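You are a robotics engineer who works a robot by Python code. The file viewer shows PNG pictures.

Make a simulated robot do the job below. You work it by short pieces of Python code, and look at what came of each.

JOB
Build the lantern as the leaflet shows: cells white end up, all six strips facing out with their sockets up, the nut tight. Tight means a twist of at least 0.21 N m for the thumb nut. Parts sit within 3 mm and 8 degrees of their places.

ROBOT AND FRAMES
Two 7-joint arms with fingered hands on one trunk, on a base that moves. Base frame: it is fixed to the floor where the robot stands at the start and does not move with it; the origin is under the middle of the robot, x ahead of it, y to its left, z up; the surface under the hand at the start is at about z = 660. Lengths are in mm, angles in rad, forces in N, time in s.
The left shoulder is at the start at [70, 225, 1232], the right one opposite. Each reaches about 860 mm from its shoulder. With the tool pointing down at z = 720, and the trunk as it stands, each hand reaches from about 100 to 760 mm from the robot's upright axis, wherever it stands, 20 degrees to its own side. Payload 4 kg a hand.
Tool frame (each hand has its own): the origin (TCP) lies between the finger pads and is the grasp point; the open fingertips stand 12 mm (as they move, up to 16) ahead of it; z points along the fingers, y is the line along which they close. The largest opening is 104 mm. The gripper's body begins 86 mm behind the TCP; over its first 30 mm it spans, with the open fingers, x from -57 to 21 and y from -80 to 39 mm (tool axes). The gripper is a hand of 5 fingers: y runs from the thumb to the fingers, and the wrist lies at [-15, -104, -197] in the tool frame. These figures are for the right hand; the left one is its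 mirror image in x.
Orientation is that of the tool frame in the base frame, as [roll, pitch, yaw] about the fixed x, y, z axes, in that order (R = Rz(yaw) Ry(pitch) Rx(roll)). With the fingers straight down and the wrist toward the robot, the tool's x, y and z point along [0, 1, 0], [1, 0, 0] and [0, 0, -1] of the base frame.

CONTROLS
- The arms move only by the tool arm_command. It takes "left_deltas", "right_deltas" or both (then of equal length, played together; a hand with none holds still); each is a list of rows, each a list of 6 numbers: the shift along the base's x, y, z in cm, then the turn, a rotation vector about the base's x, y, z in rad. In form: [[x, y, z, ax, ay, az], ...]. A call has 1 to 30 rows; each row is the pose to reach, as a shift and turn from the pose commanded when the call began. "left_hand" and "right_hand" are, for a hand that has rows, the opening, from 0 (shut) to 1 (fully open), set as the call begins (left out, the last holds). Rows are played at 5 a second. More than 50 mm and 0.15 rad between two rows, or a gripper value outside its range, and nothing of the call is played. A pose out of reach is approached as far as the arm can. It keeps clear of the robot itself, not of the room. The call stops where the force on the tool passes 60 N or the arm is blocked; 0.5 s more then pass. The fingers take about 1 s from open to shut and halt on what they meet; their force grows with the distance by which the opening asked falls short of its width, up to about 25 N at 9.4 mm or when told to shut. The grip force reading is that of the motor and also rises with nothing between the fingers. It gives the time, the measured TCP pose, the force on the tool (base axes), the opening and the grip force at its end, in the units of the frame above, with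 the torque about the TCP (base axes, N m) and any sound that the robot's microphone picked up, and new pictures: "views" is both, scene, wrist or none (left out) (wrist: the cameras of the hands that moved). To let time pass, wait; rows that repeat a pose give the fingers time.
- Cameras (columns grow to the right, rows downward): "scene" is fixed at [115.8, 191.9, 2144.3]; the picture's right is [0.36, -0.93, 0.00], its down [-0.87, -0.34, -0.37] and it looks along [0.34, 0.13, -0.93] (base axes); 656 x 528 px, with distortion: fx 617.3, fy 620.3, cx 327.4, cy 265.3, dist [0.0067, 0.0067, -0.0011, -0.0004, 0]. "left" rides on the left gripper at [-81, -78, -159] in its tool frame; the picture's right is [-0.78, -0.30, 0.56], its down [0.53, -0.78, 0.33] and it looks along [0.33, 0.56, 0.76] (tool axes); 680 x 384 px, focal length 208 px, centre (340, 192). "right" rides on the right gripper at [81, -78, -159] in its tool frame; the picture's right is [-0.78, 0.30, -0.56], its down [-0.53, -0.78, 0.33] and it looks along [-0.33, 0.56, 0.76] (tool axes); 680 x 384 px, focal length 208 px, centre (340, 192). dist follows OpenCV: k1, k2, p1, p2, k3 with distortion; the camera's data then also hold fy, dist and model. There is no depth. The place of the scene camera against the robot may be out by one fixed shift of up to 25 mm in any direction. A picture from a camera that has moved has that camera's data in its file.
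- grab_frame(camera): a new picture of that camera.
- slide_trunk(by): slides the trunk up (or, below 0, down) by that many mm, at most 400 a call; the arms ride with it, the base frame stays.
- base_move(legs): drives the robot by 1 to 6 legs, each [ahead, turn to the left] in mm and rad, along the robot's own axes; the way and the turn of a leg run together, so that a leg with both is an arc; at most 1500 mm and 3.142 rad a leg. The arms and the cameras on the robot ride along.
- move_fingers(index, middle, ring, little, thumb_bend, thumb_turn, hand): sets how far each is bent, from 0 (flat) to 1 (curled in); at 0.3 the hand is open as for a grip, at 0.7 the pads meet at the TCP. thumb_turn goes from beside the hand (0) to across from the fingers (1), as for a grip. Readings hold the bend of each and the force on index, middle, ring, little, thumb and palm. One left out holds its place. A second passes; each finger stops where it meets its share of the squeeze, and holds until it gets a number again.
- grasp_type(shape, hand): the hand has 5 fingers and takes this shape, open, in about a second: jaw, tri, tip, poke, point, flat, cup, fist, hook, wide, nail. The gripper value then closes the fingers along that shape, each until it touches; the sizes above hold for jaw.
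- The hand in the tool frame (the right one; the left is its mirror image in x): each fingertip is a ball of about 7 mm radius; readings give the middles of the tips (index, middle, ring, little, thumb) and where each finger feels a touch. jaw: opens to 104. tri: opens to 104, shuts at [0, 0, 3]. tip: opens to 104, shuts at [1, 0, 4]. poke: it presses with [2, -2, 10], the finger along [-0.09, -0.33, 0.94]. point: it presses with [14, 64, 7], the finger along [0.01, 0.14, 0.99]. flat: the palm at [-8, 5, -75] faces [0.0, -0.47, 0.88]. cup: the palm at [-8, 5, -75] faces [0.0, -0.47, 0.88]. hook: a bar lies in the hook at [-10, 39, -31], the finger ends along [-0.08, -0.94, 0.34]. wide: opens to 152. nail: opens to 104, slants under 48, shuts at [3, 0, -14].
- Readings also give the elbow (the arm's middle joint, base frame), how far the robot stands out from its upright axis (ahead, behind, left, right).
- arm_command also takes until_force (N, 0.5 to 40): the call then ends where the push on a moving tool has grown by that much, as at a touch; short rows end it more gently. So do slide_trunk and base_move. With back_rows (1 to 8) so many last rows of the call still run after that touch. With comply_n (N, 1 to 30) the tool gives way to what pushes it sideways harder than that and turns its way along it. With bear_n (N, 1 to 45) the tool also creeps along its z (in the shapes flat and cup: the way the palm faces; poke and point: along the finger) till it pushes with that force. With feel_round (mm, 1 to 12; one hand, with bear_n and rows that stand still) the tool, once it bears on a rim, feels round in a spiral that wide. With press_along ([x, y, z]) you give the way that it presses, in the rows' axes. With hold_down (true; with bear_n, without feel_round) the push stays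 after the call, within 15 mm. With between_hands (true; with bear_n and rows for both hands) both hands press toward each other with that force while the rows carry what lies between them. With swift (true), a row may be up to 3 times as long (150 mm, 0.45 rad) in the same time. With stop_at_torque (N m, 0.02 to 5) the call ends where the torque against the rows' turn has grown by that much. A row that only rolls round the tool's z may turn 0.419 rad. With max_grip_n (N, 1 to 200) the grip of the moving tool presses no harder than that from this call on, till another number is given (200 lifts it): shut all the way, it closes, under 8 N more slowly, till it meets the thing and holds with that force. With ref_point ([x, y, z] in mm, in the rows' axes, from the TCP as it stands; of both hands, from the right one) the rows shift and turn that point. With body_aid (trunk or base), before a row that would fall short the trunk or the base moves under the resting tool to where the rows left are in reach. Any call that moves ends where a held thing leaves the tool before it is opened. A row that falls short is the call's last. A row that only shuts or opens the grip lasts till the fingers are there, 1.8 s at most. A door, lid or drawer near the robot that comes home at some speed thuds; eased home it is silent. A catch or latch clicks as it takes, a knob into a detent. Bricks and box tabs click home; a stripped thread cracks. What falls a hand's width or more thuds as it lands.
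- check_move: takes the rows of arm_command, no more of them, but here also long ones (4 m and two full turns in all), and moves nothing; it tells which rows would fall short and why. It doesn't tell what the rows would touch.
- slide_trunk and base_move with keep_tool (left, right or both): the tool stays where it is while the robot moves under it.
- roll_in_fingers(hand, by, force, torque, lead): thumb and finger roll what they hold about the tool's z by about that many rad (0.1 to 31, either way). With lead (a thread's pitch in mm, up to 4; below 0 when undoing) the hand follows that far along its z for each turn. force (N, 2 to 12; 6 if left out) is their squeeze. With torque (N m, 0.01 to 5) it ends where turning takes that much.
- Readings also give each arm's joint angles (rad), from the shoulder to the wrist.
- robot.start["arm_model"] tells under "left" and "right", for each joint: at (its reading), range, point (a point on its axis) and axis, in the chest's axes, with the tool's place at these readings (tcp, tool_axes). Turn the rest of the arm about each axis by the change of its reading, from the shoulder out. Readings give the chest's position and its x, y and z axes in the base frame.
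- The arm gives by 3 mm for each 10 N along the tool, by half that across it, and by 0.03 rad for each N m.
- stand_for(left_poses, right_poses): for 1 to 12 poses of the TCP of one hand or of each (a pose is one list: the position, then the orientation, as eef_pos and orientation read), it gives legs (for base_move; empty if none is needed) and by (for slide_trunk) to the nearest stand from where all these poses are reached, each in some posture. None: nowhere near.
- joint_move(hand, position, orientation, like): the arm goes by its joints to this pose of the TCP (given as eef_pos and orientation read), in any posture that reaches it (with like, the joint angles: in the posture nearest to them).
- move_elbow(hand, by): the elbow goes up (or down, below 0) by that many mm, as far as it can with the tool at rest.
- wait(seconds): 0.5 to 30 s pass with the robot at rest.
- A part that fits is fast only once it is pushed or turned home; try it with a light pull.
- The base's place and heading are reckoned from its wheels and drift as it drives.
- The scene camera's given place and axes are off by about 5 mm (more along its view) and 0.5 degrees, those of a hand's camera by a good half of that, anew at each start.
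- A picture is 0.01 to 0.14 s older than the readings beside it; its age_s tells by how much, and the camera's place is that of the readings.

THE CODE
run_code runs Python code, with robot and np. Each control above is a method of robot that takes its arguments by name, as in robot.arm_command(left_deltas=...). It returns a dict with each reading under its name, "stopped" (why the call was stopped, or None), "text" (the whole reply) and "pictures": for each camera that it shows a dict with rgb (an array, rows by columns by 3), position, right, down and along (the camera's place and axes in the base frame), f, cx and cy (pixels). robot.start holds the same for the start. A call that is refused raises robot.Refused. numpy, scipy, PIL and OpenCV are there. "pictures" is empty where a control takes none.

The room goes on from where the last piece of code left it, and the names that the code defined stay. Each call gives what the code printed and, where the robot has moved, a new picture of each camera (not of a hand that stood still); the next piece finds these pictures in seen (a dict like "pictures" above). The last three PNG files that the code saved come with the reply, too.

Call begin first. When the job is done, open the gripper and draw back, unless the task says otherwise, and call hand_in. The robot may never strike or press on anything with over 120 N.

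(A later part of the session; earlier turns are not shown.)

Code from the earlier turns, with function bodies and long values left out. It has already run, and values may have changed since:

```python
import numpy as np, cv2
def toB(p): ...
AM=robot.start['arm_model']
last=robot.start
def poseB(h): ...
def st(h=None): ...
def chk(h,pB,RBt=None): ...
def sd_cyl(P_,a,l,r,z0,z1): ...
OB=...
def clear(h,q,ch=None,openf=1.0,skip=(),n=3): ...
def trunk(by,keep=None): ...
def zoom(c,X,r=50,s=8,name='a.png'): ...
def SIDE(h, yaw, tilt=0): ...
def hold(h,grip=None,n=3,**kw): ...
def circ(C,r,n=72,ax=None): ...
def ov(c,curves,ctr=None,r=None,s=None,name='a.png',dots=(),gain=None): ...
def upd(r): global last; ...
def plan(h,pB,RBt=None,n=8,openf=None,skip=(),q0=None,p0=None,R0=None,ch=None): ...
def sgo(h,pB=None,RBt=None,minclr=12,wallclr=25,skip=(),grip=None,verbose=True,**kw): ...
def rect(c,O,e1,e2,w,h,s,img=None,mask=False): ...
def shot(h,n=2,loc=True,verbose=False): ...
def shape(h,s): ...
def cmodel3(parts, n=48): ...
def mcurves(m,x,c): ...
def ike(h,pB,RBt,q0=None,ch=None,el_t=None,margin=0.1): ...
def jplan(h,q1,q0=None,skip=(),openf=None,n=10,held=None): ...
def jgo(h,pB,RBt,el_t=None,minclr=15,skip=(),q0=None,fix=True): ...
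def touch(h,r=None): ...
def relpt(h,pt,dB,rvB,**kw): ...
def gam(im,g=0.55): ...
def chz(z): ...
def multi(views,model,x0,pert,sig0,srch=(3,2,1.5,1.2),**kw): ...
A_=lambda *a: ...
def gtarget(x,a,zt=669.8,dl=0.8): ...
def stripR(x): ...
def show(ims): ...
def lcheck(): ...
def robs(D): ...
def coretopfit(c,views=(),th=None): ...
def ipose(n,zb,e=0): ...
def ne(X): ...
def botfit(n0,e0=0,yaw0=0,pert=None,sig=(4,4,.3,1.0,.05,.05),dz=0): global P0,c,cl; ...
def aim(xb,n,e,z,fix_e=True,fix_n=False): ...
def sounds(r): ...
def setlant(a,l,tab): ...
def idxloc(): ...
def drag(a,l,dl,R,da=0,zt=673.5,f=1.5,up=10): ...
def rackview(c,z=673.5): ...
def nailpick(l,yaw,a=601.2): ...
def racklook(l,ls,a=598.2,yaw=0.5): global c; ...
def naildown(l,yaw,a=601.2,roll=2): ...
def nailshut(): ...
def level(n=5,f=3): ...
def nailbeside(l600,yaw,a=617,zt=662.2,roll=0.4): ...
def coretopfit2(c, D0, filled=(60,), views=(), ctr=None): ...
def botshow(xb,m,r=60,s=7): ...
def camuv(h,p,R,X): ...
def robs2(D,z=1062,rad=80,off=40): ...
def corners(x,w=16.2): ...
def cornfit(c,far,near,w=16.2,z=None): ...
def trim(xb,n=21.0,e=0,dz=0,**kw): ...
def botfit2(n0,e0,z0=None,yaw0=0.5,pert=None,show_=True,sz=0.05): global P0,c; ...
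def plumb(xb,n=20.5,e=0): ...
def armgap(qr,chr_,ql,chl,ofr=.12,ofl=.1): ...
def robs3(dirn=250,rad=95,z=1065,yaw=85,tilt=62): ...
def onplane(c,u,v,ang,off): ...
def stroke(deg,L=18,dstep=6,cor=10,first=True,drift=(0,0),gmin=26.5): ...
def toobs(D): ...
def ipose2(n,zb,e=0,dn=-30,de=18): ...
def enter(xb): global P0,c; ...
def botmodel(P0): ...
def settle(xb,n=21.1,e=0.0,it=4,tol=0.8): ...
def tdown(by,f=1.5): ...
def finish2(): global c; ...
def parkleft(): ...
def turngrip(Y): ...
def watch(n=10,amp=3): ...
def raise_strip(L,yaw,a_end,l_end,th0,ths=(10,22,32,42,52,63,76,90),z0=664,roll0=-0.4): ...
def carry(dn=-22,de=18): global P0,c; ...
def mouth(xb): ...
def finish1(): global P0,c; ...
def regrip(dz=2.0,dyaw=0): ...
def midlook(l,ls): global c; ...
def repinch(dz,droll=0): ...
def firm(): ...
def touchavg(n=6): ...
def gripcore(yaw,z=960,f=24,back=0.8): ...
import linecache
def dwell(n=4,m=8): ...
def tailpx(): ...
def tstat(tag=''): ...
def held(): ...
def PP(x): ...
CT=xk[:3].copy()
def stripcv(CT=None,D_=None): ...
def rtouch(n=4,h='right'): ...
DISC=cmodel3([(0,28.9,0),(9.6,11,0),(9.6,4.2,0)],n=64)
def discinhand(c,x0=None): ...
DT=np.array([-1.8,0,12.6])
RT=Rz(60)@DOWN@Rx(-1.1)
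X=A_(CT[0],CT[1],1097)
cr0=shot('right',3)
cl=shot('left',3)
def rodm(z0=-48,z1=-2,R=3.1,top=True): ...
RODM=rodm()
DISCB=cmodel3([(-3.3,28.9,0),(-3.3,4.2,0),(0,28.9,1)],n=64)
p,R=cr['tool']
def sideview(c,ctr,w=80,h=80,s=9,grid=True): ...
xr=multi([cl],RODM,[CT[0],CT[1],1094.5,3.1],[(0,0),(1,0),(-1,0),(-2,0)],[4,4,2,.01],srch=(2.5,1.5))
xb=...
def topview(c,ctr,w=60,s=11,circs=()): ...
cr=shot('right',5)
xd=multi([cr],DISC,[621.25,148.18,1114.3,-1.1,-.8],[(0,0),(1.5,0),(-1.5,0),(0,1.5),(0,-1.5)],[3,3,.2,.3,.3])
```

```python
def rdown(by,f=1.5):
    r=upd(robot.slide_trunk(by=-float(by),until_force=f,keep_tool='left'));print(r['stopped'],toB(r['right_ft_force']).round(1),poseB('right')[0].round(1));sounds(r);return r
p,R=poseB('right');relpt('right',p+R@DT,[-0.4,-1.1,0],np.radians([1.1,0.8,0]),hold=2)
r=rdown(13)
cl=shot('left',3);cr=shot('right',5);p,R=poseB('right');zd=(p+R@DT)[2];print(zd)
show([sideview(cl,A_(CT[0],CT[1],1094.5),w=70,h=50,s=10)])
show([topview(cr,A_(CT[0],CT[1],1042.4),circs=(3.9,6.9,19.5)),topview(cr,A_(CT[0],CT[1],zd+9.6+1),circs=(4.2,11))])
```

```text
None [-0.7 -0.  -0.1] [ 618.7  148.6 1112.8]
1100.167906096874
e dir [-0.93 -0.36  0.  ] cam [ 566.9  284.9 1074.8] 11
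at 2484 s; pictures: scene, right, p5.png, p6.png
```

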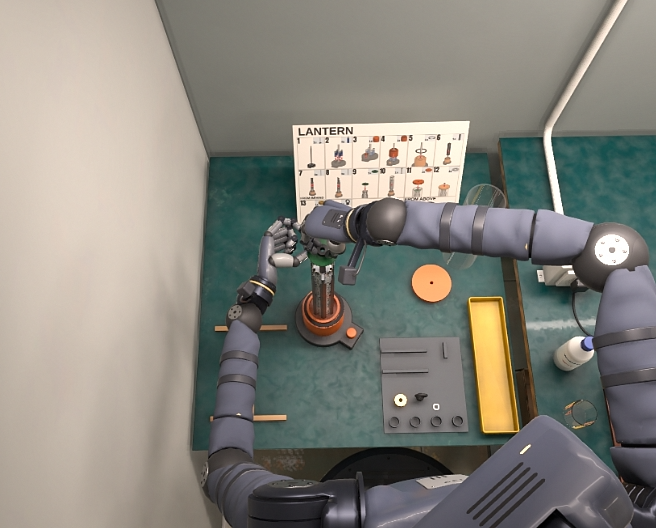

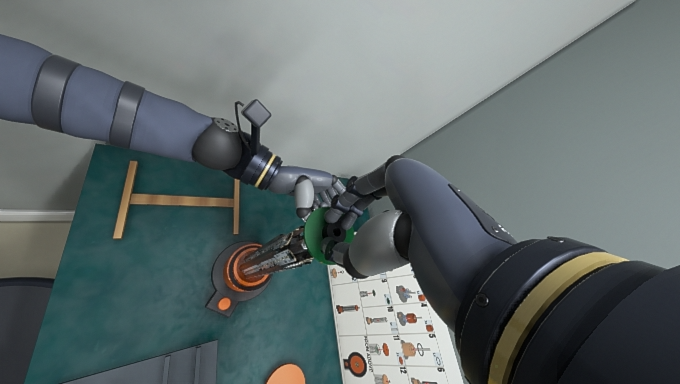

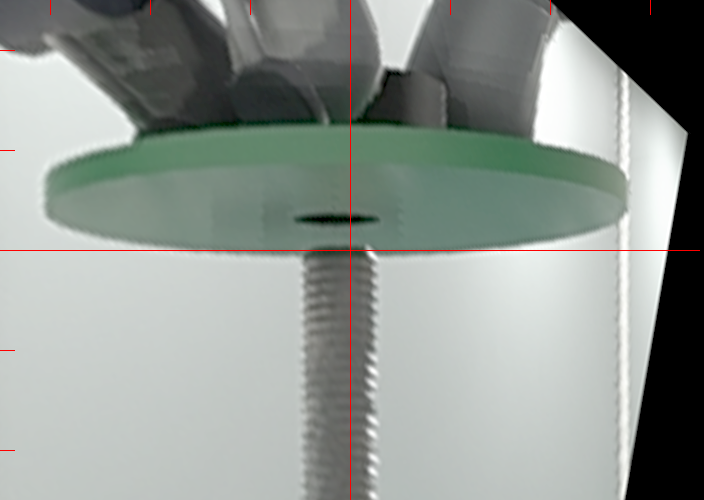

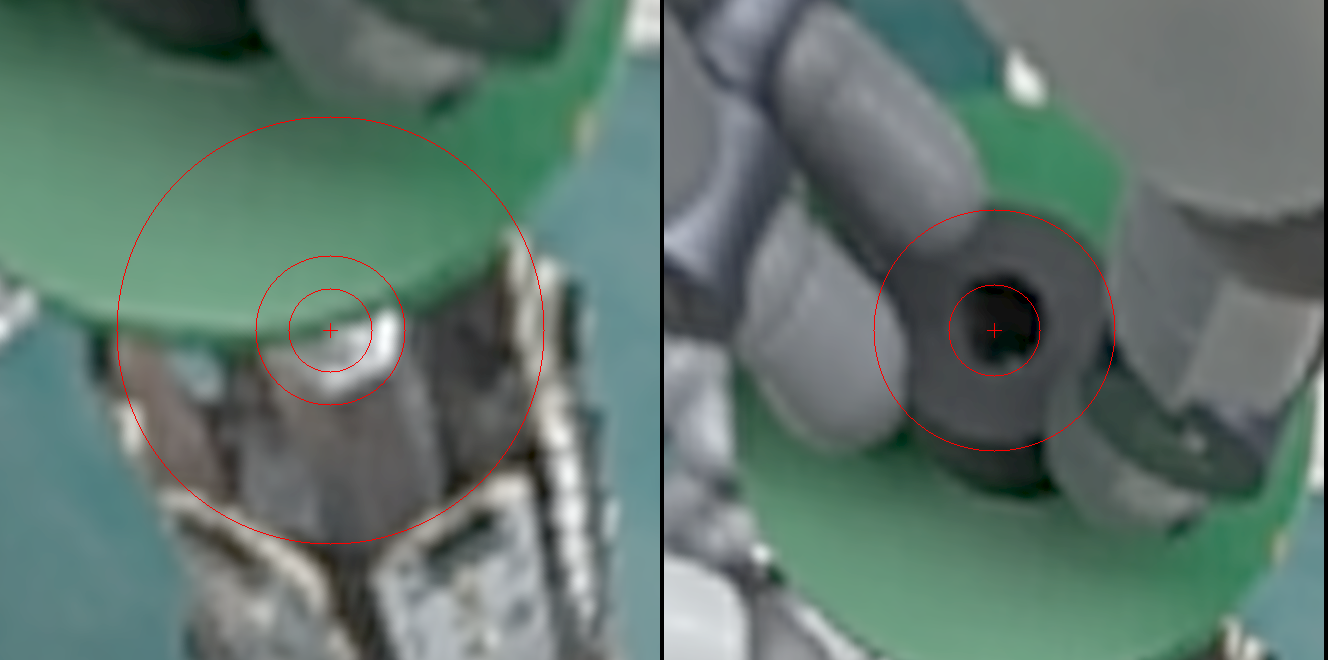

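```python
r=rdown(9,1.5);rtouch(2)
cl=shot('left',2);show([sideview(cl,A_(CT[0],CT[1],1085),w=70,h=60,s=10)])
```

```text
None [ 0.2 -0.7 -0.1] [ 618.6  147.8 1102.8]
[[6.2, 7.8, 4.4], [-6.6, 9.8, 3.2], [-0.8, -10.0, 3.1]] 14.6 8.7 [2.5, 6.5, 0.0, 0.1, 8.2, 0.1]
e dir [-0.93 -0.36  0.  ] cam [ 566.8  285.  1074.9] 11
at 2486 s; pictures: scene, right, p0.png
```

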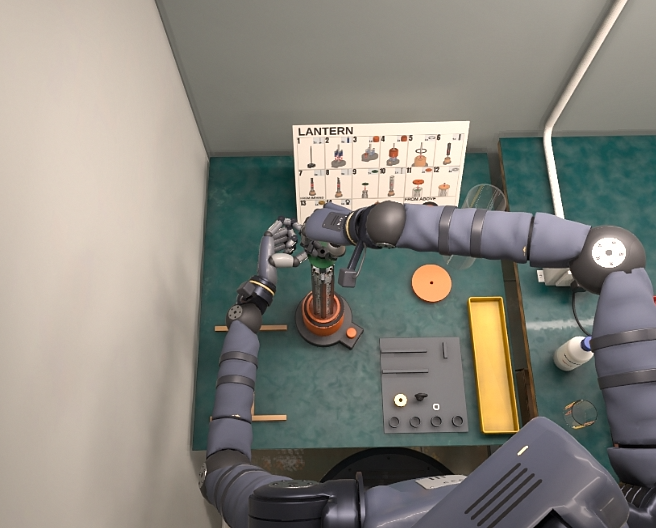

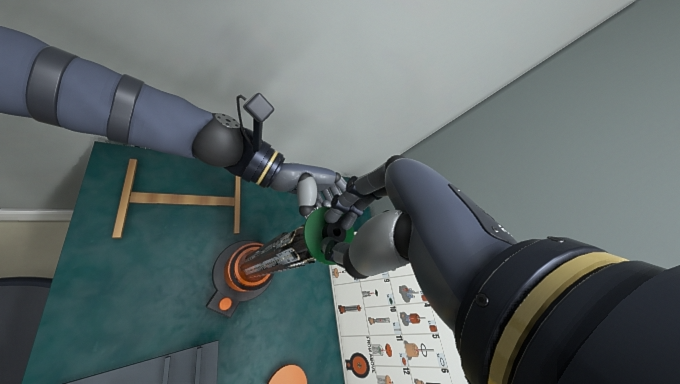

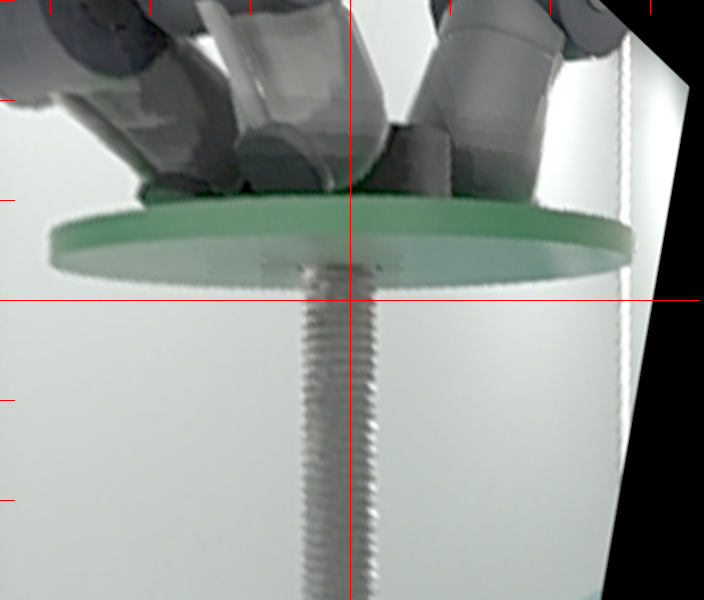

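```python
r=rdown(40,2.5);rtouch(2)
if not r['stopped']:r=rdown(12,2.0);rtouch(2)
cl=shot('left',2);show([sideview(cl,A_(CT[0],CT[1],1042.4),w=80,h=80,s=9)])
```

```text
None [ 0.5 -0.3 -1.6] [ 619.6  149.  1063.1]
[[6.1, 7.4, 4.4], [-7.2, 10.4, 2.6], [-1.0, -10.1, 3.0]] 14.7 9.5 [2.5, 6.4, 0.0, 0.0, 8.2, 0.1]
  >> stopped: the force on the tool changed by as much as was asked; the commanded pose is now the measured one
the force on the tool changed by as much as was asked; the commanded pose is now the measured one [-0.5  0.3  1.2] [ 619.5  149.  1057.7]
[[6.1, 6.7, 4.3], [-7.4, 10.4, 4.5], [-1.3, -10.2, 3.2]] 14.2 9.0 [2.3, 5.4, 0.0, 0.0, 7.9, 0.1]
e dir [-0.93 -0.36  0.  ] cam [ 566.8  285.  1072.6] 11
at 2493 s; pictures: scene, right, p1.png
```

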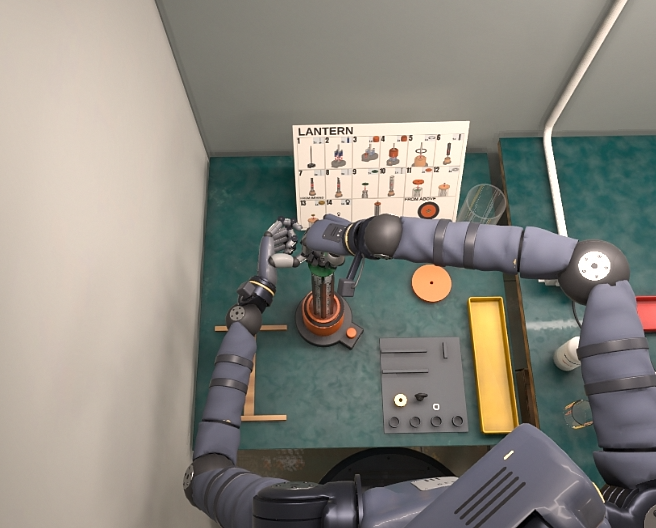

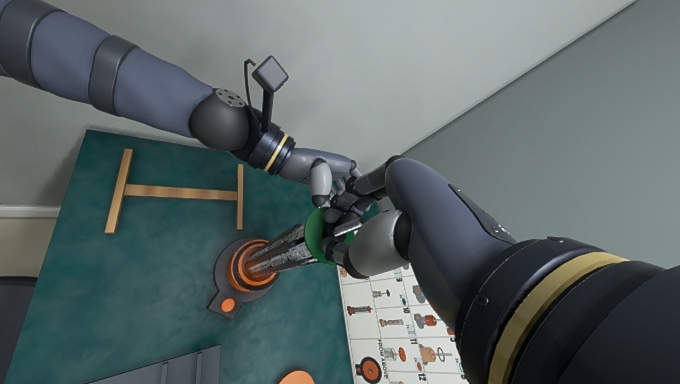

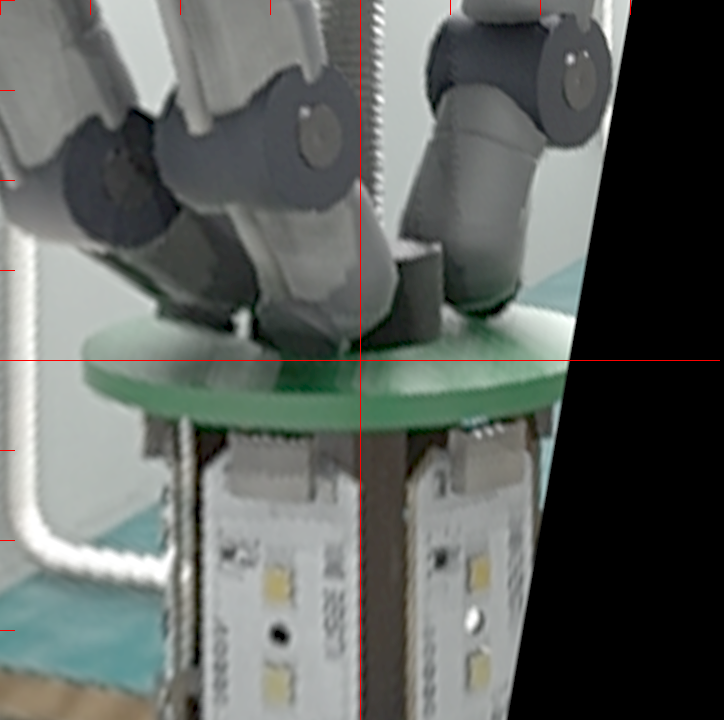

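```python
print(lcheck(),toB(last['left_ft_force']).round(1))
r=hold('right',0.33,n=5);touch('right');sounds(r)
r=rdown(-70,3);touch('right');print(lcheck())
cl=shot('left',3);show([sideview(cl,A_(CT[0],CT[1],1055),w=80,h=90,s=9)])
```

```text
[ 221.92  348.96 1024.7 ] [0.7 0.  0.6]
[] gap 35.0 ff [0.1, 0.0, 0.0, 0.0, 0.0, 0.1] tips [8.9, 23.7, 3.5] [0.0, -25.4, 2.7]
None [-0.4  0.4  0.3] [ 618.4  148.2 1127.9]
[] gap 35.0 ff [0.0, 0.0, 0.0, 0.0, 0.0, 0.1] tips [8.9, 23.7, 3.5] [0.0, -25.4, 2.7]
[ 232.83  301.42 1073.1 ]
e dir [-0.93 -0.36  0.  ] cam [ 566.7  284.9 1071.9] 11
at 2500 s; pictures: scene, right, p2.png
```

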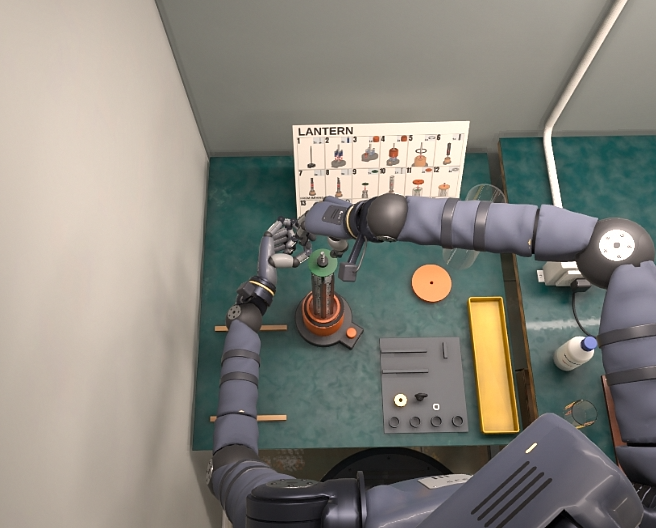

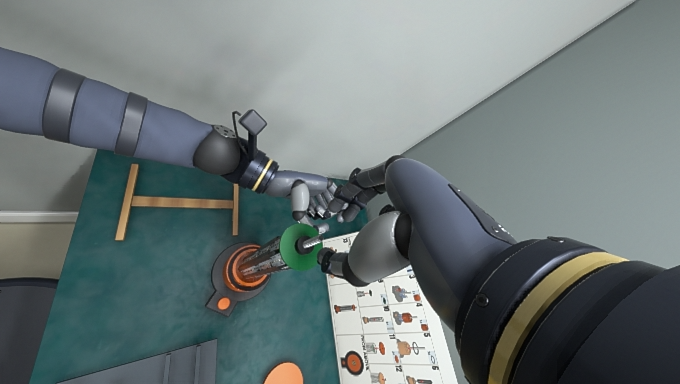

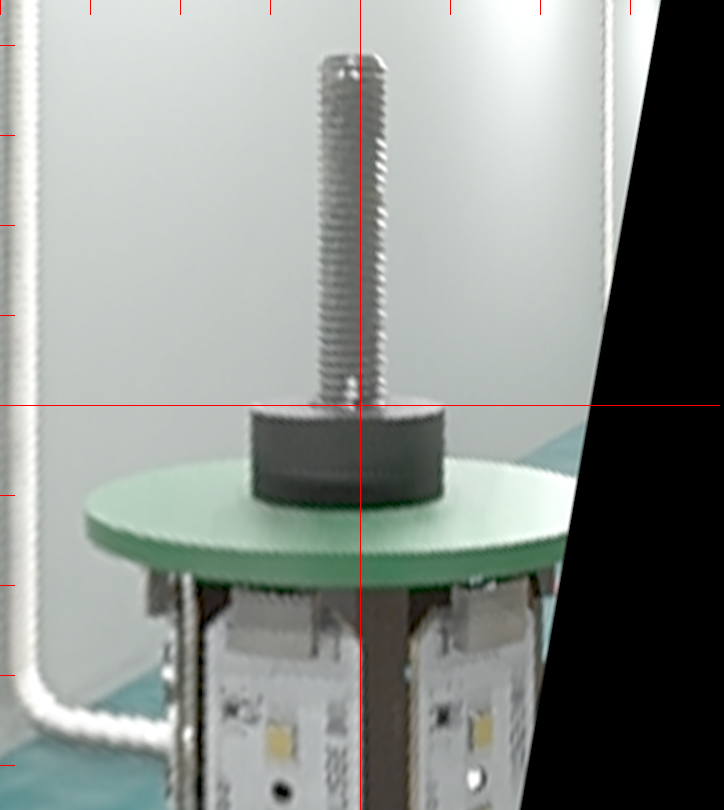

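```python
src={int(k[4:]):''.join(linecache.cache[k][2]) for k in linecache.cache if k.startswith('code')}
for k in(42,43,44,46,47,48,49):print('#---',k);print(src[k][:900])
cr=shot('right',4);sc=shot('scene',3)
show([gam(zoom(cr,A_(CT[0],CT[1],750),r=45,s=8,name=None)),gam(zoom(sc,A_(793,-213,810),r=60,s=6,name=None))])
```

```text
#--- 42

Rp=Ry(-25)@Rz(25)@DOWN
pathchk('right',[640,-370,1100],Rp)
go('right',[640,-370,1100],Rp);st('right')
go('left',P1,Rt,grip=1.0);st('left');go('left',P2,Rt,step=30);st('left');print(clear('left',last['left_joint angles']))
go('left',Gt-45*zt,Rt,step=20);st('left')
c1=snapn('left',2);c2=snapn('right',2)
cv=[circ(TU[:3],TU[3]),circ([TU[0],TU[1],660],TU[3])]
hcat([ov(c1,cv[:1],name=None,s=4,r=90),ov(c2,cv,name=None,s=4,dots=[tipsB('left')])],'a.png')

#--- 43

go('left',Gt+1.5*Rt[:,1],Rt,step=12,until_force=3);st('left')
hold('left',0.0,6,max_grip_n=14);st('left');print(last['left_fingertips'])
rel('left',[0,0,15],step=5,hold=2);st('left');print(last['left_fingertips'])
c1=snapn('left',2);c2=snapn('right',2)

#--- 44

upd(robot.wait(seconds=1.5));st('left');print(last['left_fingertips'])
c3=snapn('left',2);c4=snapn('right',2);sc=grab('scene')
cv=[circ([TU[0],TU[1]+1,963+15],TU[3]),circ([TU[0],TU[1]+1,675],TU[3])]
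hcat([ov(c1,cv[:1],name=None,s=4,r=70),ov(c3,cv[:1],name=None,s=4,r=70),ov(c4,cv[1:],name=None,s=4,r=60)],'a.png')
hcat([zoom(S1,(280,240),55,6,None),zoom(sc,(280,240),55,6,None)],'b.png')

#--- 46

r=rel('left',[0,0,-32],step=2,until_force=3.0);st('left')
hold('left',None,3);st('left')

#--- 47
print(r['text'])
#--- 48

KNOWN=('clock','_eef_pos','_orientation','_ft_force','_wrist_torque','_finger_gap','_finger_force','_shape','_bend','_finger forces','_fingertips','_touch','_joint angles','_elbow','trunk travel','robot x, y','stands out','chest pos','chest axes','joints allow')
    r=upd(robot.slide_trunk(by=-2));f=last['left_ft_force'][2
#--- 49

hold('left',0.9,3);st('left');hold('left',1.0,3);st('left')
rel('left',-75*Rt2[:,2],step=8,until_force=2.5);st('left')
c4=snapn('right',2);TU=np.array([794-1.5,-213.4+4,963,44.5])
ov(c4,[circ(TU[:3],TU[3]),circ([TU[0],TU[1],660],TU[3])],s=5);

at 2500 s; pictures: p3.png
```

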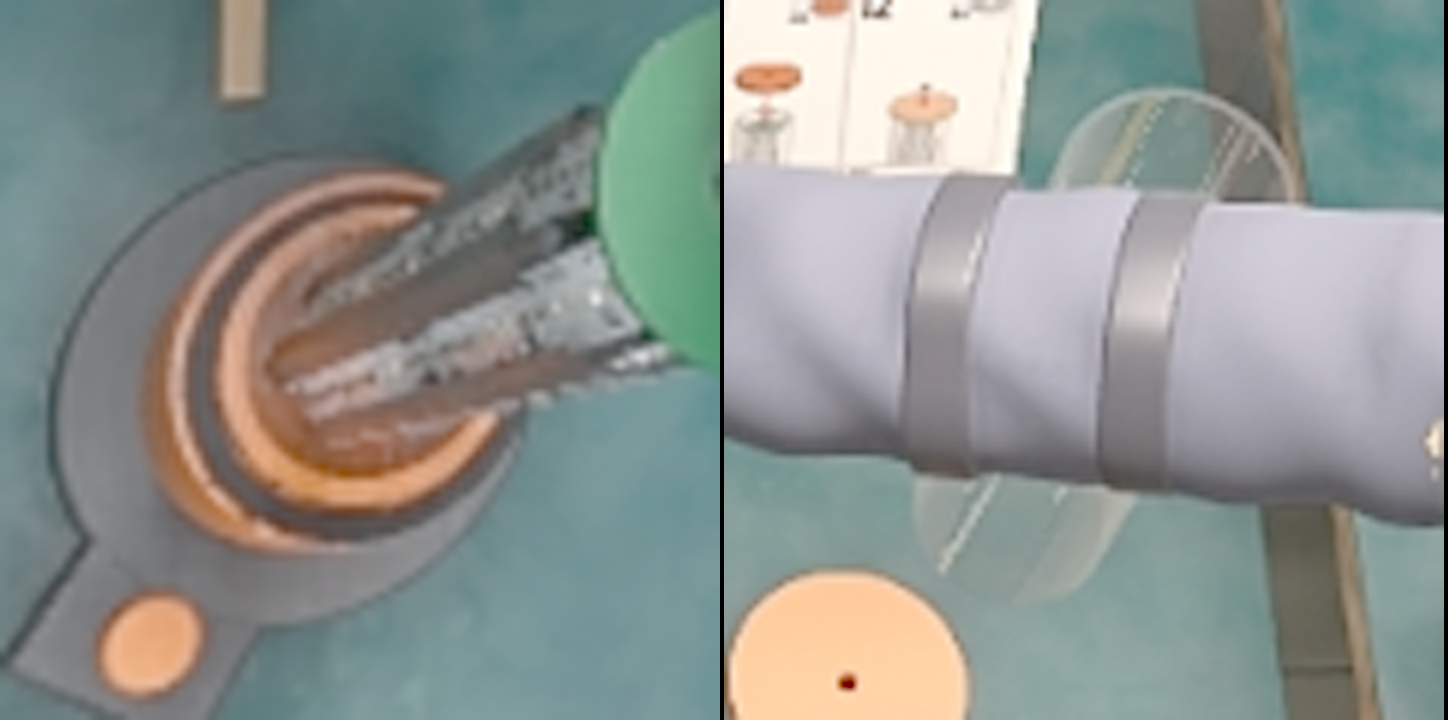

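```python
OB['core']=lambda P_:sd_cyl(P_,CT[0],CT[1],29,754,1055)
sgo('left',A_(705,235,992),SIDE('left',-55,0),step=20,astep=0.1,wallclr=20,minclr=18);print(lcheck())
sgo('left',A_(640,310,990),SIDE('left',-25,5),step=30,astep=0.1,wallclr=20);print(lcheck())
sgo('right',A_(560,0,1135),RT,step=30,skip=('rod',))
shape('right','jaw');hold('right',1.0,n=4,max_grip_n=14)
Rt=SIDE('right',25,0);zt_=Rt[:,2];Gt=np.array([793,-213,905.])+3*zt_
for P_ in(A_(600,-180,1080),):
    print(plan('right',P_,SIDE('right',30,30)))
for cz in(1200,1280):
  for P_ in(Gt-95*zt_,Gt):
    q,e,el=ike('right',P_,Rt,ch=chz(cz));print(cz,round(e,1),q.round(2),el.round(),clear('right',q,chz(cz),openf=1,skip=('tube',))[:2])
```

```text
left [706.2 233.7 993.9] elb [ 207.  308. 1071.] [(66, 'core', 34), (77, 'wall', 65)]
[ 207.07  307.93 1071.  ]
left [639.7 311.1 989. ] elb [ 121.  221. 1048.] [(72, 'wall', 41), (109, 'core', 34)]
[ 120.79  221.16 1048.1 ]
right [ 562.1    0.8 1133.6] elb [ 449. -378. 1448.] [(120, 'core', 6), (305, 'tube', 34)]
(array([ 0.59,  0.76, -1.27,  2.19, -0.38, -1.51,  2.74]), np.float64(0.00301995666457684), array([ 295.1 , -473.49, 1168.8 ]), [(117, 'core', 6, 0.12), (118, 'rod', 6, 0.12), (152, 'tube', 13, 1.0), (214, 'psu', 64, 1.0), (215, 'bottle', 23, 1.0), (252, 'jbox', 27, 1.0), (367, 'lant', 13, 0.12)])
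1200 0.0 [ 1.1   0.72 -1.96  1.68  2.53  1.43  0.62] [ 378. -465. 1076.] [(37, 'jbox', 23), (52, 'bottle', 61)]
1200 0.0 [ 1.16  0.49 -1.95  1.34  2.65  1.28  0.65] [ 422. -400. 1075.] [(72, 'jbox', 23), (78, 'bottle', 59)]
1280 0.0 [ 0.76  0.63 -1.66  1.4   2.28  1.28  0.65] [ 340. -440. 1078.] [(37, 'jbox', 23), (62, 'bottle', 61)]
1280 0.0 [ 0.87  0.39 -1.66  1.02  2.35  1.12  0.69] [ 387. -367. 1076.] [(72, 'jbox', 23), (90, 'bottle', 59)]
at 2507 s; pictures: scene, right, left
```

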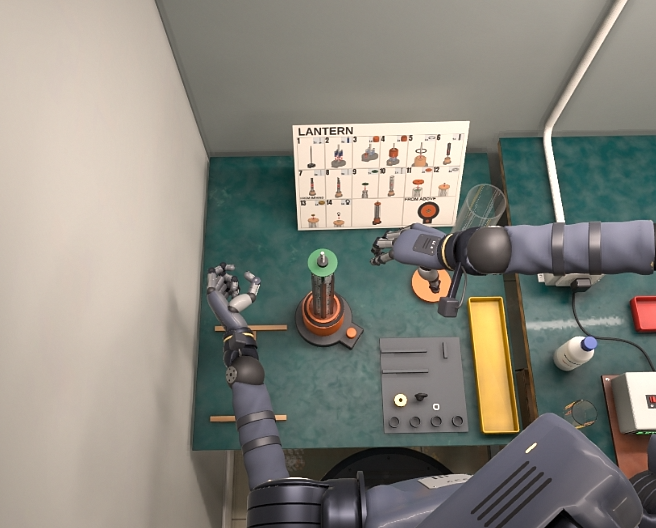

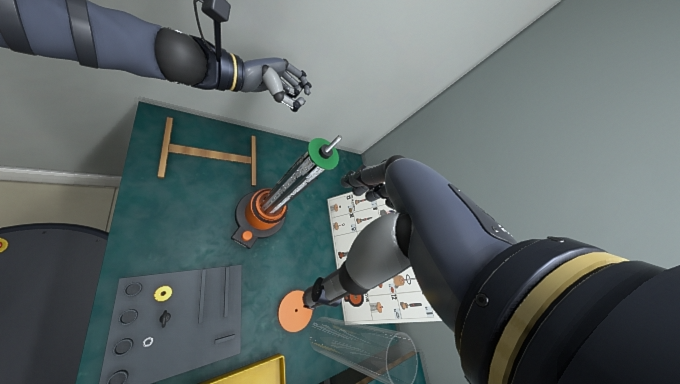

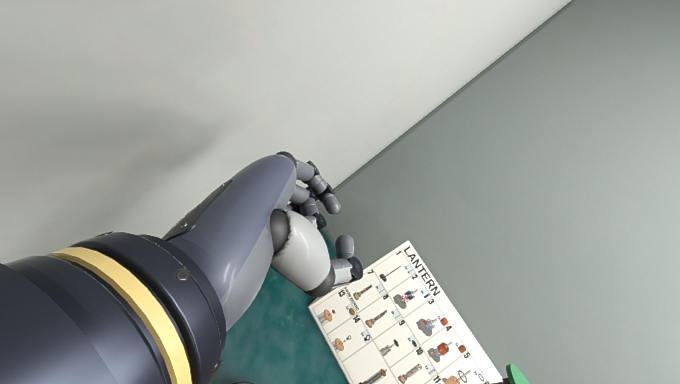

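```python
print(np.array(AM['right']['range']).round(2).tolist(),last['right_joint angles'])
def chain(h,q0,wps,of=1.0,skip=('tube',)):
    q=np.array(q0,float)
    for P_,R_,cz in wps:
        q,e,el=ike(h,P_,R_,q0=q,ch=chz(cz));print('  ',np.round(P_).tolist(),cz,'e',round(e,1),q.round(2),el.round(),clear(h,q,chz(cz),openf=of,skip=skip)[:2])
    return q
for yg,yp in((20,50),(20,70),(35,60)):
  for q0 in([1.1,.7,-1.9,1.6,2.5,1.4,.6],[0.6,.4,-.5,1.5,-.4,-1.3,2.7]):
    print(yg,yp,q0);Rg=SIDE('right',yg,0);Rp=SIDE('right',yp,0);Gt=np.array([793,-213,905.])+3*Rg[:,2]
    chain('right',q0,[(Gt-95*Rg[:,2],Rg,1230),(Gt,Rg,1230),(Gt+[0,0,210],Rg,1440),(A_(700,-60,1360),SIDE('right',(yg+yp)/2,0),1440),(A_(CT[0],CT[1],1360),Rp,1440),(A_(CT[0],CT[1],1100),Rp,1180),(A_(CT[0],CT[1],1002),Rp,1180)],skip=('tube','core','rod'))
```

```text
[[-1.15, 2.97], [-0.4, 2.57], [-2.57, 2.57], [0.03, 2.51], [-2.86, 2.86], [-2.01, 2.01], [-3.0, 3.0]] [1.836, 0.415, -2.028, 1.899, 1.304, -0.569, 0.62]
20 50 [1.1, 0.7, -1.9, 1.6, 2.5, 1.4, 0.6]
   [707.0, -244.0, 905.0] 1230 e 0.0 [ 1.03  0.62 -1.93  1.58  2.56  1.52  0.62] [ 384. -438. 1079.] [(45, 'jbox', 23), (72, 'bottle', 61)]
   [796.0, -212.0, 905.0] 1230 e 0.0 [ 1.09  0.41 -1.92  1.21  2.67  1.33  0.66] [ 421. -374. 1079.] [(74, 'jbox', 23), (95, 'bottle', 59)]
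   [796.0, -212.0, 1115.0] 1440 e 0.1 [ 0.5   0.29 -0.81  1.21  1.99  0.89  0.2 ] [ 315. -339. 1165.] [(230, 'bottle', 59), (242, 'jbox', 23)]
   [700.0, -60.0, 1360.0] 1440 e 0.0 [ 0.36 -0.11 -0.51  1.99  2.47  0.96 -1.04] [ 283. -215. 1140.] [(302, 'psu', 64), (303, 'bottle', 64)]
   [619.0, 148.0, 1360.0] 1440 e 0.0 [ 0.39 -0.3  -0.9   1.81  2.3   1.02 -0.87] [ 282. -147. 1158.] [(261, 'wall', 34), (353, 'bottle', 64)]
   [619.0, 148.0, 1100.0] 1180 e 0.0 [ 1.17  0.   -1.53  1.81  2.76  1.54 -0.13] [ 455. -242. 1052.] [(163, 'bottle', 64), (228, 'psu', 64)]
   [619.0, 148.0, 1002.0] 1180 e 0.0 [ 1.23 -0.03 -1.86  1.67  2.76  1.56  0.23] [ 459. -233. 1065.] [(178, 'bottle', 64), (183, 'lant', 22)]
20 50 [0.6, 0.4, -0.5, 1.5, -0.4, -1.3, 2.7]
   [707.0, -244.0, 905.0] 1230 e 4.6 [ 0.02 -0.24  0.11  1.6  -1.57 -0.18  2.9 ] [ 176. -184.  909.] [(46, 'jbox', 23), (101, 'bench2', 23)]
   [796.0, -212.0, 905.0] 1230 e 13.8 [ 0.29 -0.22  0.07  1.29 -1.57 -0.28  2.9 ] [ 262. -188.  927.] [(75, 'jbox', 23), (111, 'bench2', 23)]
   [796.0, -212.0, 1115.0] 1440 e 13.8 [ 0.29 -0.22  0.07  1.29 -1.57 -0.28  2.9 ] [ 262. -188. 1137.] [(247, 'jbox', 23), (250, 'leaf', 20)]
   [700.0, -60.0, 1360.0] 1440 e 0.0 [ 0.33 -0.17 -0.46  1.99 -0.67 -0.91  2.03] [ 273. -196. 1139.] [(316, 'psu', 64), (317, 'bottle', 64)]
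   [619.0, 148.0, 1360.0] 1440 e 0.0 [ 0.39 -0.3  -0.9   1.81 -0.84 -1.02  2.27] [ 282. -147. 1158.] [(261, 'wall', 34), (353, 'bottle', 64)]
   [619.0, 148.0, 1100.0] 1180 e 0.0 [ 1.06 -0.01 -1.43  1.81 -0.46 -1.49  2.9 ] [ 440. -239. 1021.] [(145, 'bottle', 64), (215, 'psu', 64)]
   [619.0, 148.0, 1002.0] 1180 e 0.0 [ 0.71 -0.01 -1.35  1.67 -0.79 -1.25  2.9 ] [ 368. -238.  932.] [(129, 'bottle', 64), (148, 'bench2', 64)]
20 70 [1.1, 0.7, -1.9, 1.6, 2.5, 1.4, 0.6]
   [707.0, -244.0, 905.0] 1230 e 0.0 [ 1.03  0.62 -1.93  1.58  2.56  1.52  0.62] [ 384. -438. 1079.] [(45, 'jbox', 23), (72, 'bottle', 61)]
   [796.0, -212.0, 905.0] 1230 e 0.0 [ 1.09  0.41 -1.92  1.21  2.67  1.33  0.66] [ 421. -374. 1079.] [(74, 'jbox', 23), (95, 'bottle', 59)]
   [796.0, -212.0, 1115.0] 1440 e 0.1 [ 0.5   0.29 -0.81  1.21  1.99  0.89  0.2 ] [ 315. -339. 1165.] [(230, 'bottle', 59), (242, 'jbox', 23)]
   [700.0, -60.0, 1360.0] 1440 e 0.0 [ 0.41  0.07 -0.51  2.02  2.76  0.91 -1.07] [ 299. -272. 1145.] [(266, 'psu', 64), (274, 'bottle', 64)]
   [619.0, 148.0, 1360.0] 1440 e 5.7 [ 0.83  0.12 -1.17  1.88  2.76  0.94 -0.5 ] [ 400. -283. 1224.] [(277, 'wall', 34), (306, 'bottle', 64)]
   [619.0, 148.0, 1100.0] 1180 e 5.7 [ 0.85  0.13 -1.19  1.88  2.76  0.95 -0.48] [ 404. -285.  969.] [(91, 'bottle', 64), (151, 'psu', 64)]
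   [619.0, 148.0, 1002.0] 1180 e 0.0 [ 1.26  0.17 -1.85  1.75  2.63  1.1   0.29] [ 461. -300. 1074.] [(151, 'bottle', 64), (183, 'lant', 22)]
20 70 [0.6, 0.4, -0.5, 1.5, -0.4, -1.3, 2.7]
   [707.0, -244.0, 905.0] 1230 e 4.6 [ 0.02 -0.24  0.11  1.6  -1.57 -0.18  2.9 ] [ 176. -184.  909.] [(46, 'jbox', 23), (101, 'bench2', 23)]
   [796.0, -212.0, 905.0] 1230 e 13.8 [ 0.29 -0.22  0.07  1.29 -1.57 -0.28  2.9 ] [ 262. -188.  927.] [(75, 'jbox', 23), (111, 'bench2', 23)]
   [796.0, -212.0, 1115.0] 1440 e 13.8 [ 0.29 -0.22  0.07  1.29 -1.57 -0.28  2.9 ] [ 262. -188. 1137.] [(247, 'jbox', 23), (250, 'leaf', 20)]
   [700.0, -60.0, 1360.0] 1440 e 0.0 [ 0.34 -0.08 -0.39  2.02 -0.34 -0.84  1.86] [ 278. -224. 1137.] [(294, 'psu', 64), (299, 'bottle', 64)]
   [619.0, 148.0, 1360.0] 1440 e 0.0 [ 0.34 -0.27 -0.67  1.89 -0.19 -0.76  1.72] [ 272. -160. 1149.] [(279, 'wall', 34), (344, 'bottle', 64)]
   [619.0, 148.0, 1100.0] 1180 e 0.0 [ 1.09  0.2  -1.39  1.89 -0.31 -1.03  2.9 ] [ 441. -307. 1030.] [(112, 'bottle', 64), (162, 'psu', 64)]
   [619.0, 148.0, 1002.0] 1180 e 0.0 [ 0.77  0.18 -1.31  1.75 -0.61 -0.82  2.9 ] [ 381. -301.  947.] [(81, 'bottle', 64), (130, 'psu', 64)]
35 60 [1.1, 0.7, -1.9, 1.6, 2.5, 1.4, 0.6]
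   [718.0, -266.0, 905.0] 1230 e 0.0 [ 0.94  0.8  -1.79  1.55  2.26  1.12  0.72] [ 344. -483. 1083.] [(22, 'bottle', 63), (25, 'jbox', 23)]
   [795.0, -211.0, 905.0] 1230 e 0.0 [ 1.05  0.54 -1.84  1.25  2.38  1.05  0.75] [ 400. -414. 1079.] [(63, 'bottle', 61), (70, 'jbox', 23)]
   [795.0, -211.0, 1115.0] 1440 e 0.0 [ 0.39  0.29 -0.54  1.25  1.77  0.42  0.26] [ 286. -344. 1150.] [(209, 'bottle', 61), (230, 'psu', 64)]
   [700.0, -60.0, 1360.0] 1440 e 2.7 [ 0.67  0.4  -0.85  2.02  2.76  1.02 -0.59] [ 352. -376. 1206.] [(268, 'psu', 64), (283, 'bottle', 64)]
   [619.0, 148.0, 1360.0] 1440 e 0.0 [ 0.35 -0.28 -0.79  1.87  2.58  0.85 -1.11] [ 272. -155. 1151.] [(270, 'wall', 34), (348, 'bottle', 64)]
   [619.0, 148.0, 1100.0] 1180 e 0.0 [ 1.09  0.1  -1.43  1.87  2.76  1.28 -0.22] [ 445. -276. 1030.] [(127, 'bottle', 64), (187, 'psu', 64)]
   [619.0, 148.0, 1002.0] 1180 e 0.0 [ 1.27  0.07 -1.89  1.73  2.72  1.36  0.28] [ 465. -266. 1076.] [(168, 'bottle', 64), (183, 'lant', 22)]
35 60 [0.6, 0.4, -0.5, 1.5, -0.4, -1.3, 2.7]
   [718.0, -266.0, 905.0] 1230 e 0.0 [ 0.05  0.14 -0.05  1.55 -1.19 -0.08  2.9 ] [ 186. -303.  904.] [(25, 'jbox', 23), (42, 'bottle', 65)]
   [795.0, -211.0, 905.0] 1230 e 0.0 [ 0.34 -0.3   0.38  1.25 -1.57  0.24  2.74] [ 275. -169.  937.] [(70, 'jbox', 23), (104, 'bench2', 23)]
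   [795.0, -211.0, 1115.0] 1440 e 0.0 [ 0.3  -0.16  0.16  1.25 -1.2   0.09  2.56] [ 267. -210. 1134.] [(221, 'bottle', 63), (234, 'leaf', 20)]
   [700.0, -60.0, 1360.0] 1440 e 0.0 [ 0.34 -0.09 -0.36  2.03 -0.24 -0.82  1.78] [ 277. -224. 1137.] [(294, 'psu', 64), (299, 'bottle', 64)]
   [619.0, 148.0, 1360.0] 1440 e 0.0 [ 0.33 -0.3  -0.77  1.87 -0.56 -0.83  1.99] [ 266. -148. 1150.] [(270, 'wall', 34), (355, 'bottle', 64)]
   [619.0, 148.0, 1100.0] 1180 e 0.0 [ 1.07  0.1  -1.41  1.87 -0.39 -1.27  2.9 ] [ 441. -275. 1023.] [(123, 'bottle', 64), (185, 'psu', 64)]
   [619.0, 148.0, 1002.0] 1180 e 0.0 [ 0.73  0.09 -1.33  1.73 -0.7  -1.05  2.9 ] [ 375. -272.  938.] [(101, 'bottle', 64), (141, 'bench2', 64)]
at 2507 s; pictures: none, as the robot has not moved
```

```python
Rg=SIDE('right',22,0);Gt=np.array([793,-213,905.])+4*Rg[:,2]
parkleft();print(lcheck())
sgo('right',A_(600,-150,1130),RT,step=40)
trunk(1230-last['chest position'][2],'left');print(lcheck())
q,e,el=ike('right',Gt-130*Rg[:,2]+[0,0,70],Rg,q0=[1.1,.7,-1.9,1.6,2.5,1.4,.6],el_t=1120);print(q,e,el,jplan('right',q)[:3])
```

```text
left [568.9 340.5 851.4] elb [ 114.  283. 1064.] plan [ 110.  250. 1052.] [(67, 'wall', 2, 1.0), (111, 'core', 34, 0.1)]
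[ 114.1   282.86 1063.6 ]
right [ 597.8 -149.1 1132.2] elb [ 386. -488. 1432.] [(204, 'tube', 20), (222, 'core', 6)]
trunk None 1233.4
[109.63 317.15 931.2 ]
[ 1.11  0.81 -1.92  1.88  2.55  1.54  0.51] 0.0002024085057751648 [ 360.61 -486.79 1119.84] [(24, 'tube', 27, 0.8), (94, 'jbox', 23, 1.0), (104, 'bottle', 44, 1.0)]
at 2516 s; pictures: scene, right, left
```

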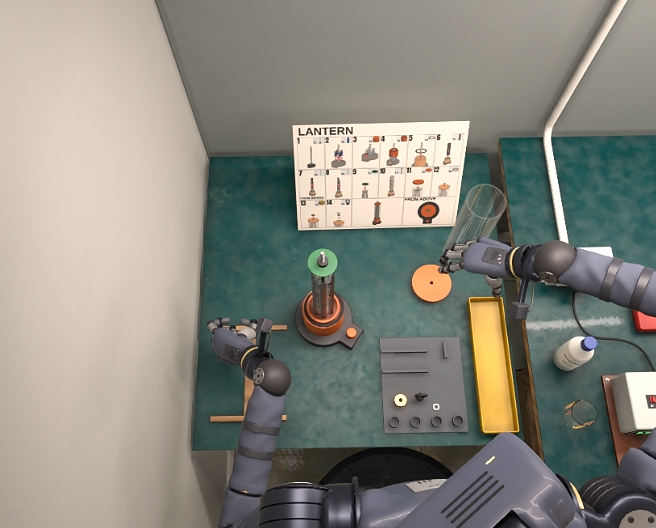

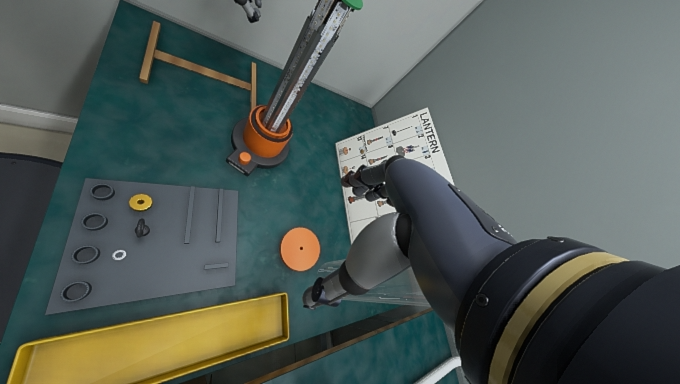

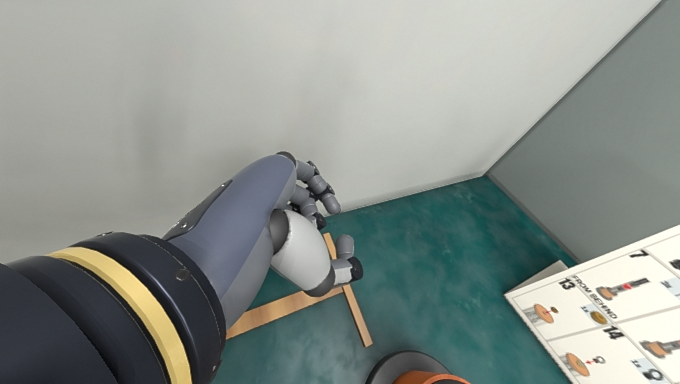

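```python
print(last['right_joint angles'])
best=None
for P_ in(A_(620,-200,1060),A_(640,-180,1090),A_(600,-150,1050),A_(660,-220,1090)):
    q,e,el=ike('right',P_,Rg,q0=[1.1,.7,-1.9,1.6,2.5,1.4,.6],el_t=1180);w=jplan('right',q);print(P_,q.round(2),round(e,1),el.round(),w[:3])
    if e<1 and (best is None or w[0][0]>best[0]):best=(w[0][0],P_,q)
jgo('right',best[1],Rg,el_t=1180,q0=best[2],minclr=50);st('right')
c=shot('right',3)
show([ov(c,[circ(A_(793,-213,963),44.5),circ(A_(793,-213,660),44.5)],s=4,name=None,gain=0.8)])
```

```text
[1.843, 0.799, -2.084, 1.88, 1.712, -0.553, -0.079]
[ 620. -200. 1060.] [ 1.4   0.69 -2.1   2.21  2.76  1.9   0.43] 0.0 [ 407. -458. 1177.] [(105, 'core', 6, 0.3), (110, 'tube', 27, 0.9), (126, 'rod', 6, 0.3)]
[ 640. -180. 1090.] [ 1.31  0.69 -1.87  2.19  2.76  1.84  0.25] 0.0 [ 404. -456. 1158.] [(102, 'core', 6, 0.3), (116, 'rod', 6, 0.3), (123, 'tube', 20, 1.0)]
[ 600. -150. 1050.] [ 1.02  0.61 -1.74  2.18  2.52  1.91  0.12] 0.0 [ 386. -434. 1083.] [(82, 'core', 6, 0.3), (97, 'rod', 6, 0.4), (132, 'tube', 27, 0.9)]
[ 660. -220. 1090.] [ 1.34  0.81 -1.88  2.17  2.76  1.69  0.29] 0.0 [ 381. -487. 1172.] [(116, 'tube', 27, 0.9), (118, 'core', 6, 0.3), (135, 'rod', 6, 0.3)]
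right [ 659.2 -218.8 1091.1] elb [ 378. -491. 1163.] plan [ 381. -487. 1172.] [(116, 'tube', 27, 0.9), (118, 'core', 6, 0.3)]
right B [ 659.16 -218.8  1091.1 ] z [0.928, 0.373, 0.006] y [0.373, -0.928, -0.003] F [-0.37  0.15 -0.5 ] T [-0.03, 0.03, 0.01] gap 97.5 gf 0.0 ff [0.0, 0.1, 0.0, 0.0, 0.0, 0.0] elb [ 377.9  -491.28 1163.1 ] q [1.29, 0.82, -1.83, 2.17, 2.74, 1.69, 0.27]
at 2523 s; pictures: scene, right, p4.png
```

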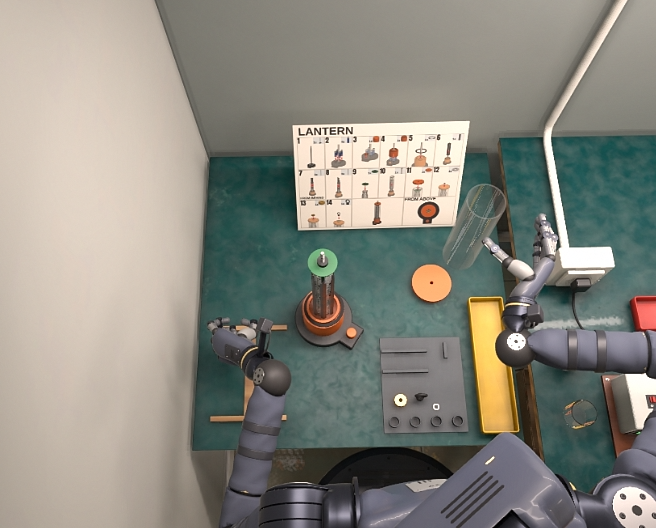

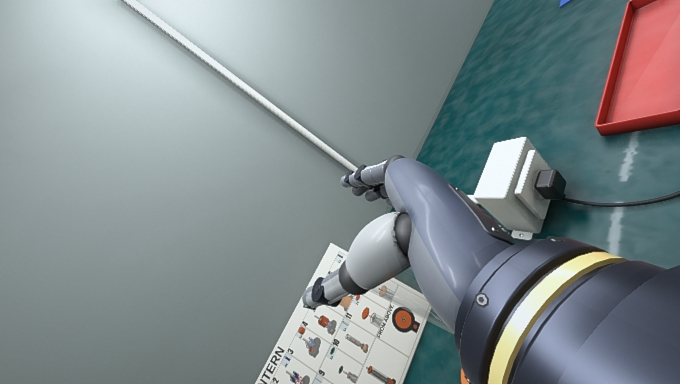

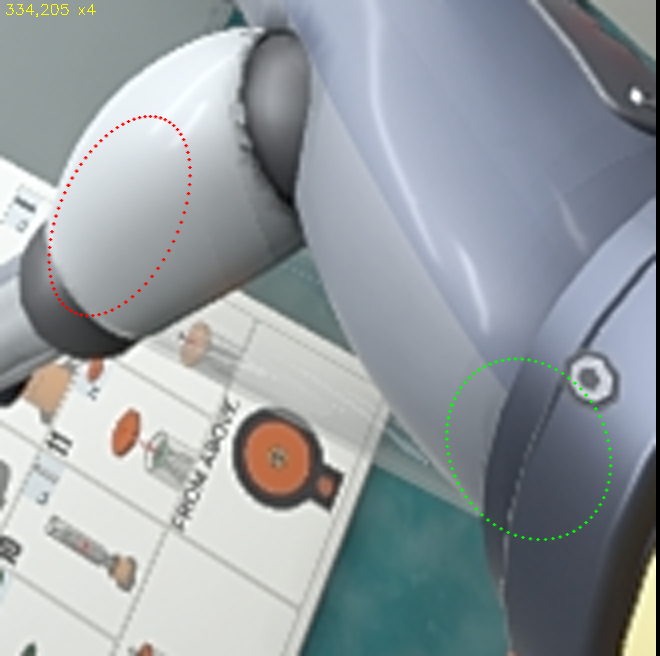

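```python
shape('right','wide');hold('right',0.78,n=5);touch('right')
P2=Gt-105*Rg[:,2];chk('right',P2+[0,0,20],Rg)
sgo('right',P2+[0,0,20],Rg,step=25);st('right')
c=shot('right',4);sc=shot('scene',4)
TUBT=cmodel3([(0,44.5,0)],n=72)
xt=multi([c,sc],TUBT,[793,-213,963,0,0],[(0,0),(3,0),(-3,0),(0,3),(0,-3)],[5,5,2,.1,.1],minmag=2)
show([ov(c,[circ(xt[:3],44.5,36)],ctr=xt[:3],r=70,s=5,name=None,gain=0.9),ov(sc,[circ(xt[:3],44.5,36),circ(np.r_[xt[:2],660],44.5,36)],ctr=np.r_[xt[:2],820],r=58,s=6,name=None,gain=0.9)])
```

```text
[] gap 119.3 ff [0.0, 0.0, 0.0, 0.1, 0.1, 0.0] tips [5.5, 66.3, -0.7] [-0.4, -66.4, -1.8]
every row is in reach
right [ 700.7 -253.9  924.3] elb [ 368. -461. 1086.] [(47, 'jbox', 23), (65, 'tube', 34)]
right B [ 700.73 -253.88  924.3 ] z [0.927, 0.374, -0.005] y [0.374, -0.927, 0.004] F [ 0.05 -0.13  0.3 ] T [0.01, -0.0, 0.02] gap 119.3 gf 0.1 ff [0.1, 0.0, 0.0, 0.0, 0.0, 0.1] elb [ 367.66 -460.77 1085.5 ] q [1.0, 0.7, -1.87, 1.66, 2.5, 1.47, 0.57]
best [ 788.99 -211.71  960.85    0.14    1.21] score 80 of 72
at 2531 s; pictures: scene, right, p5.png
```

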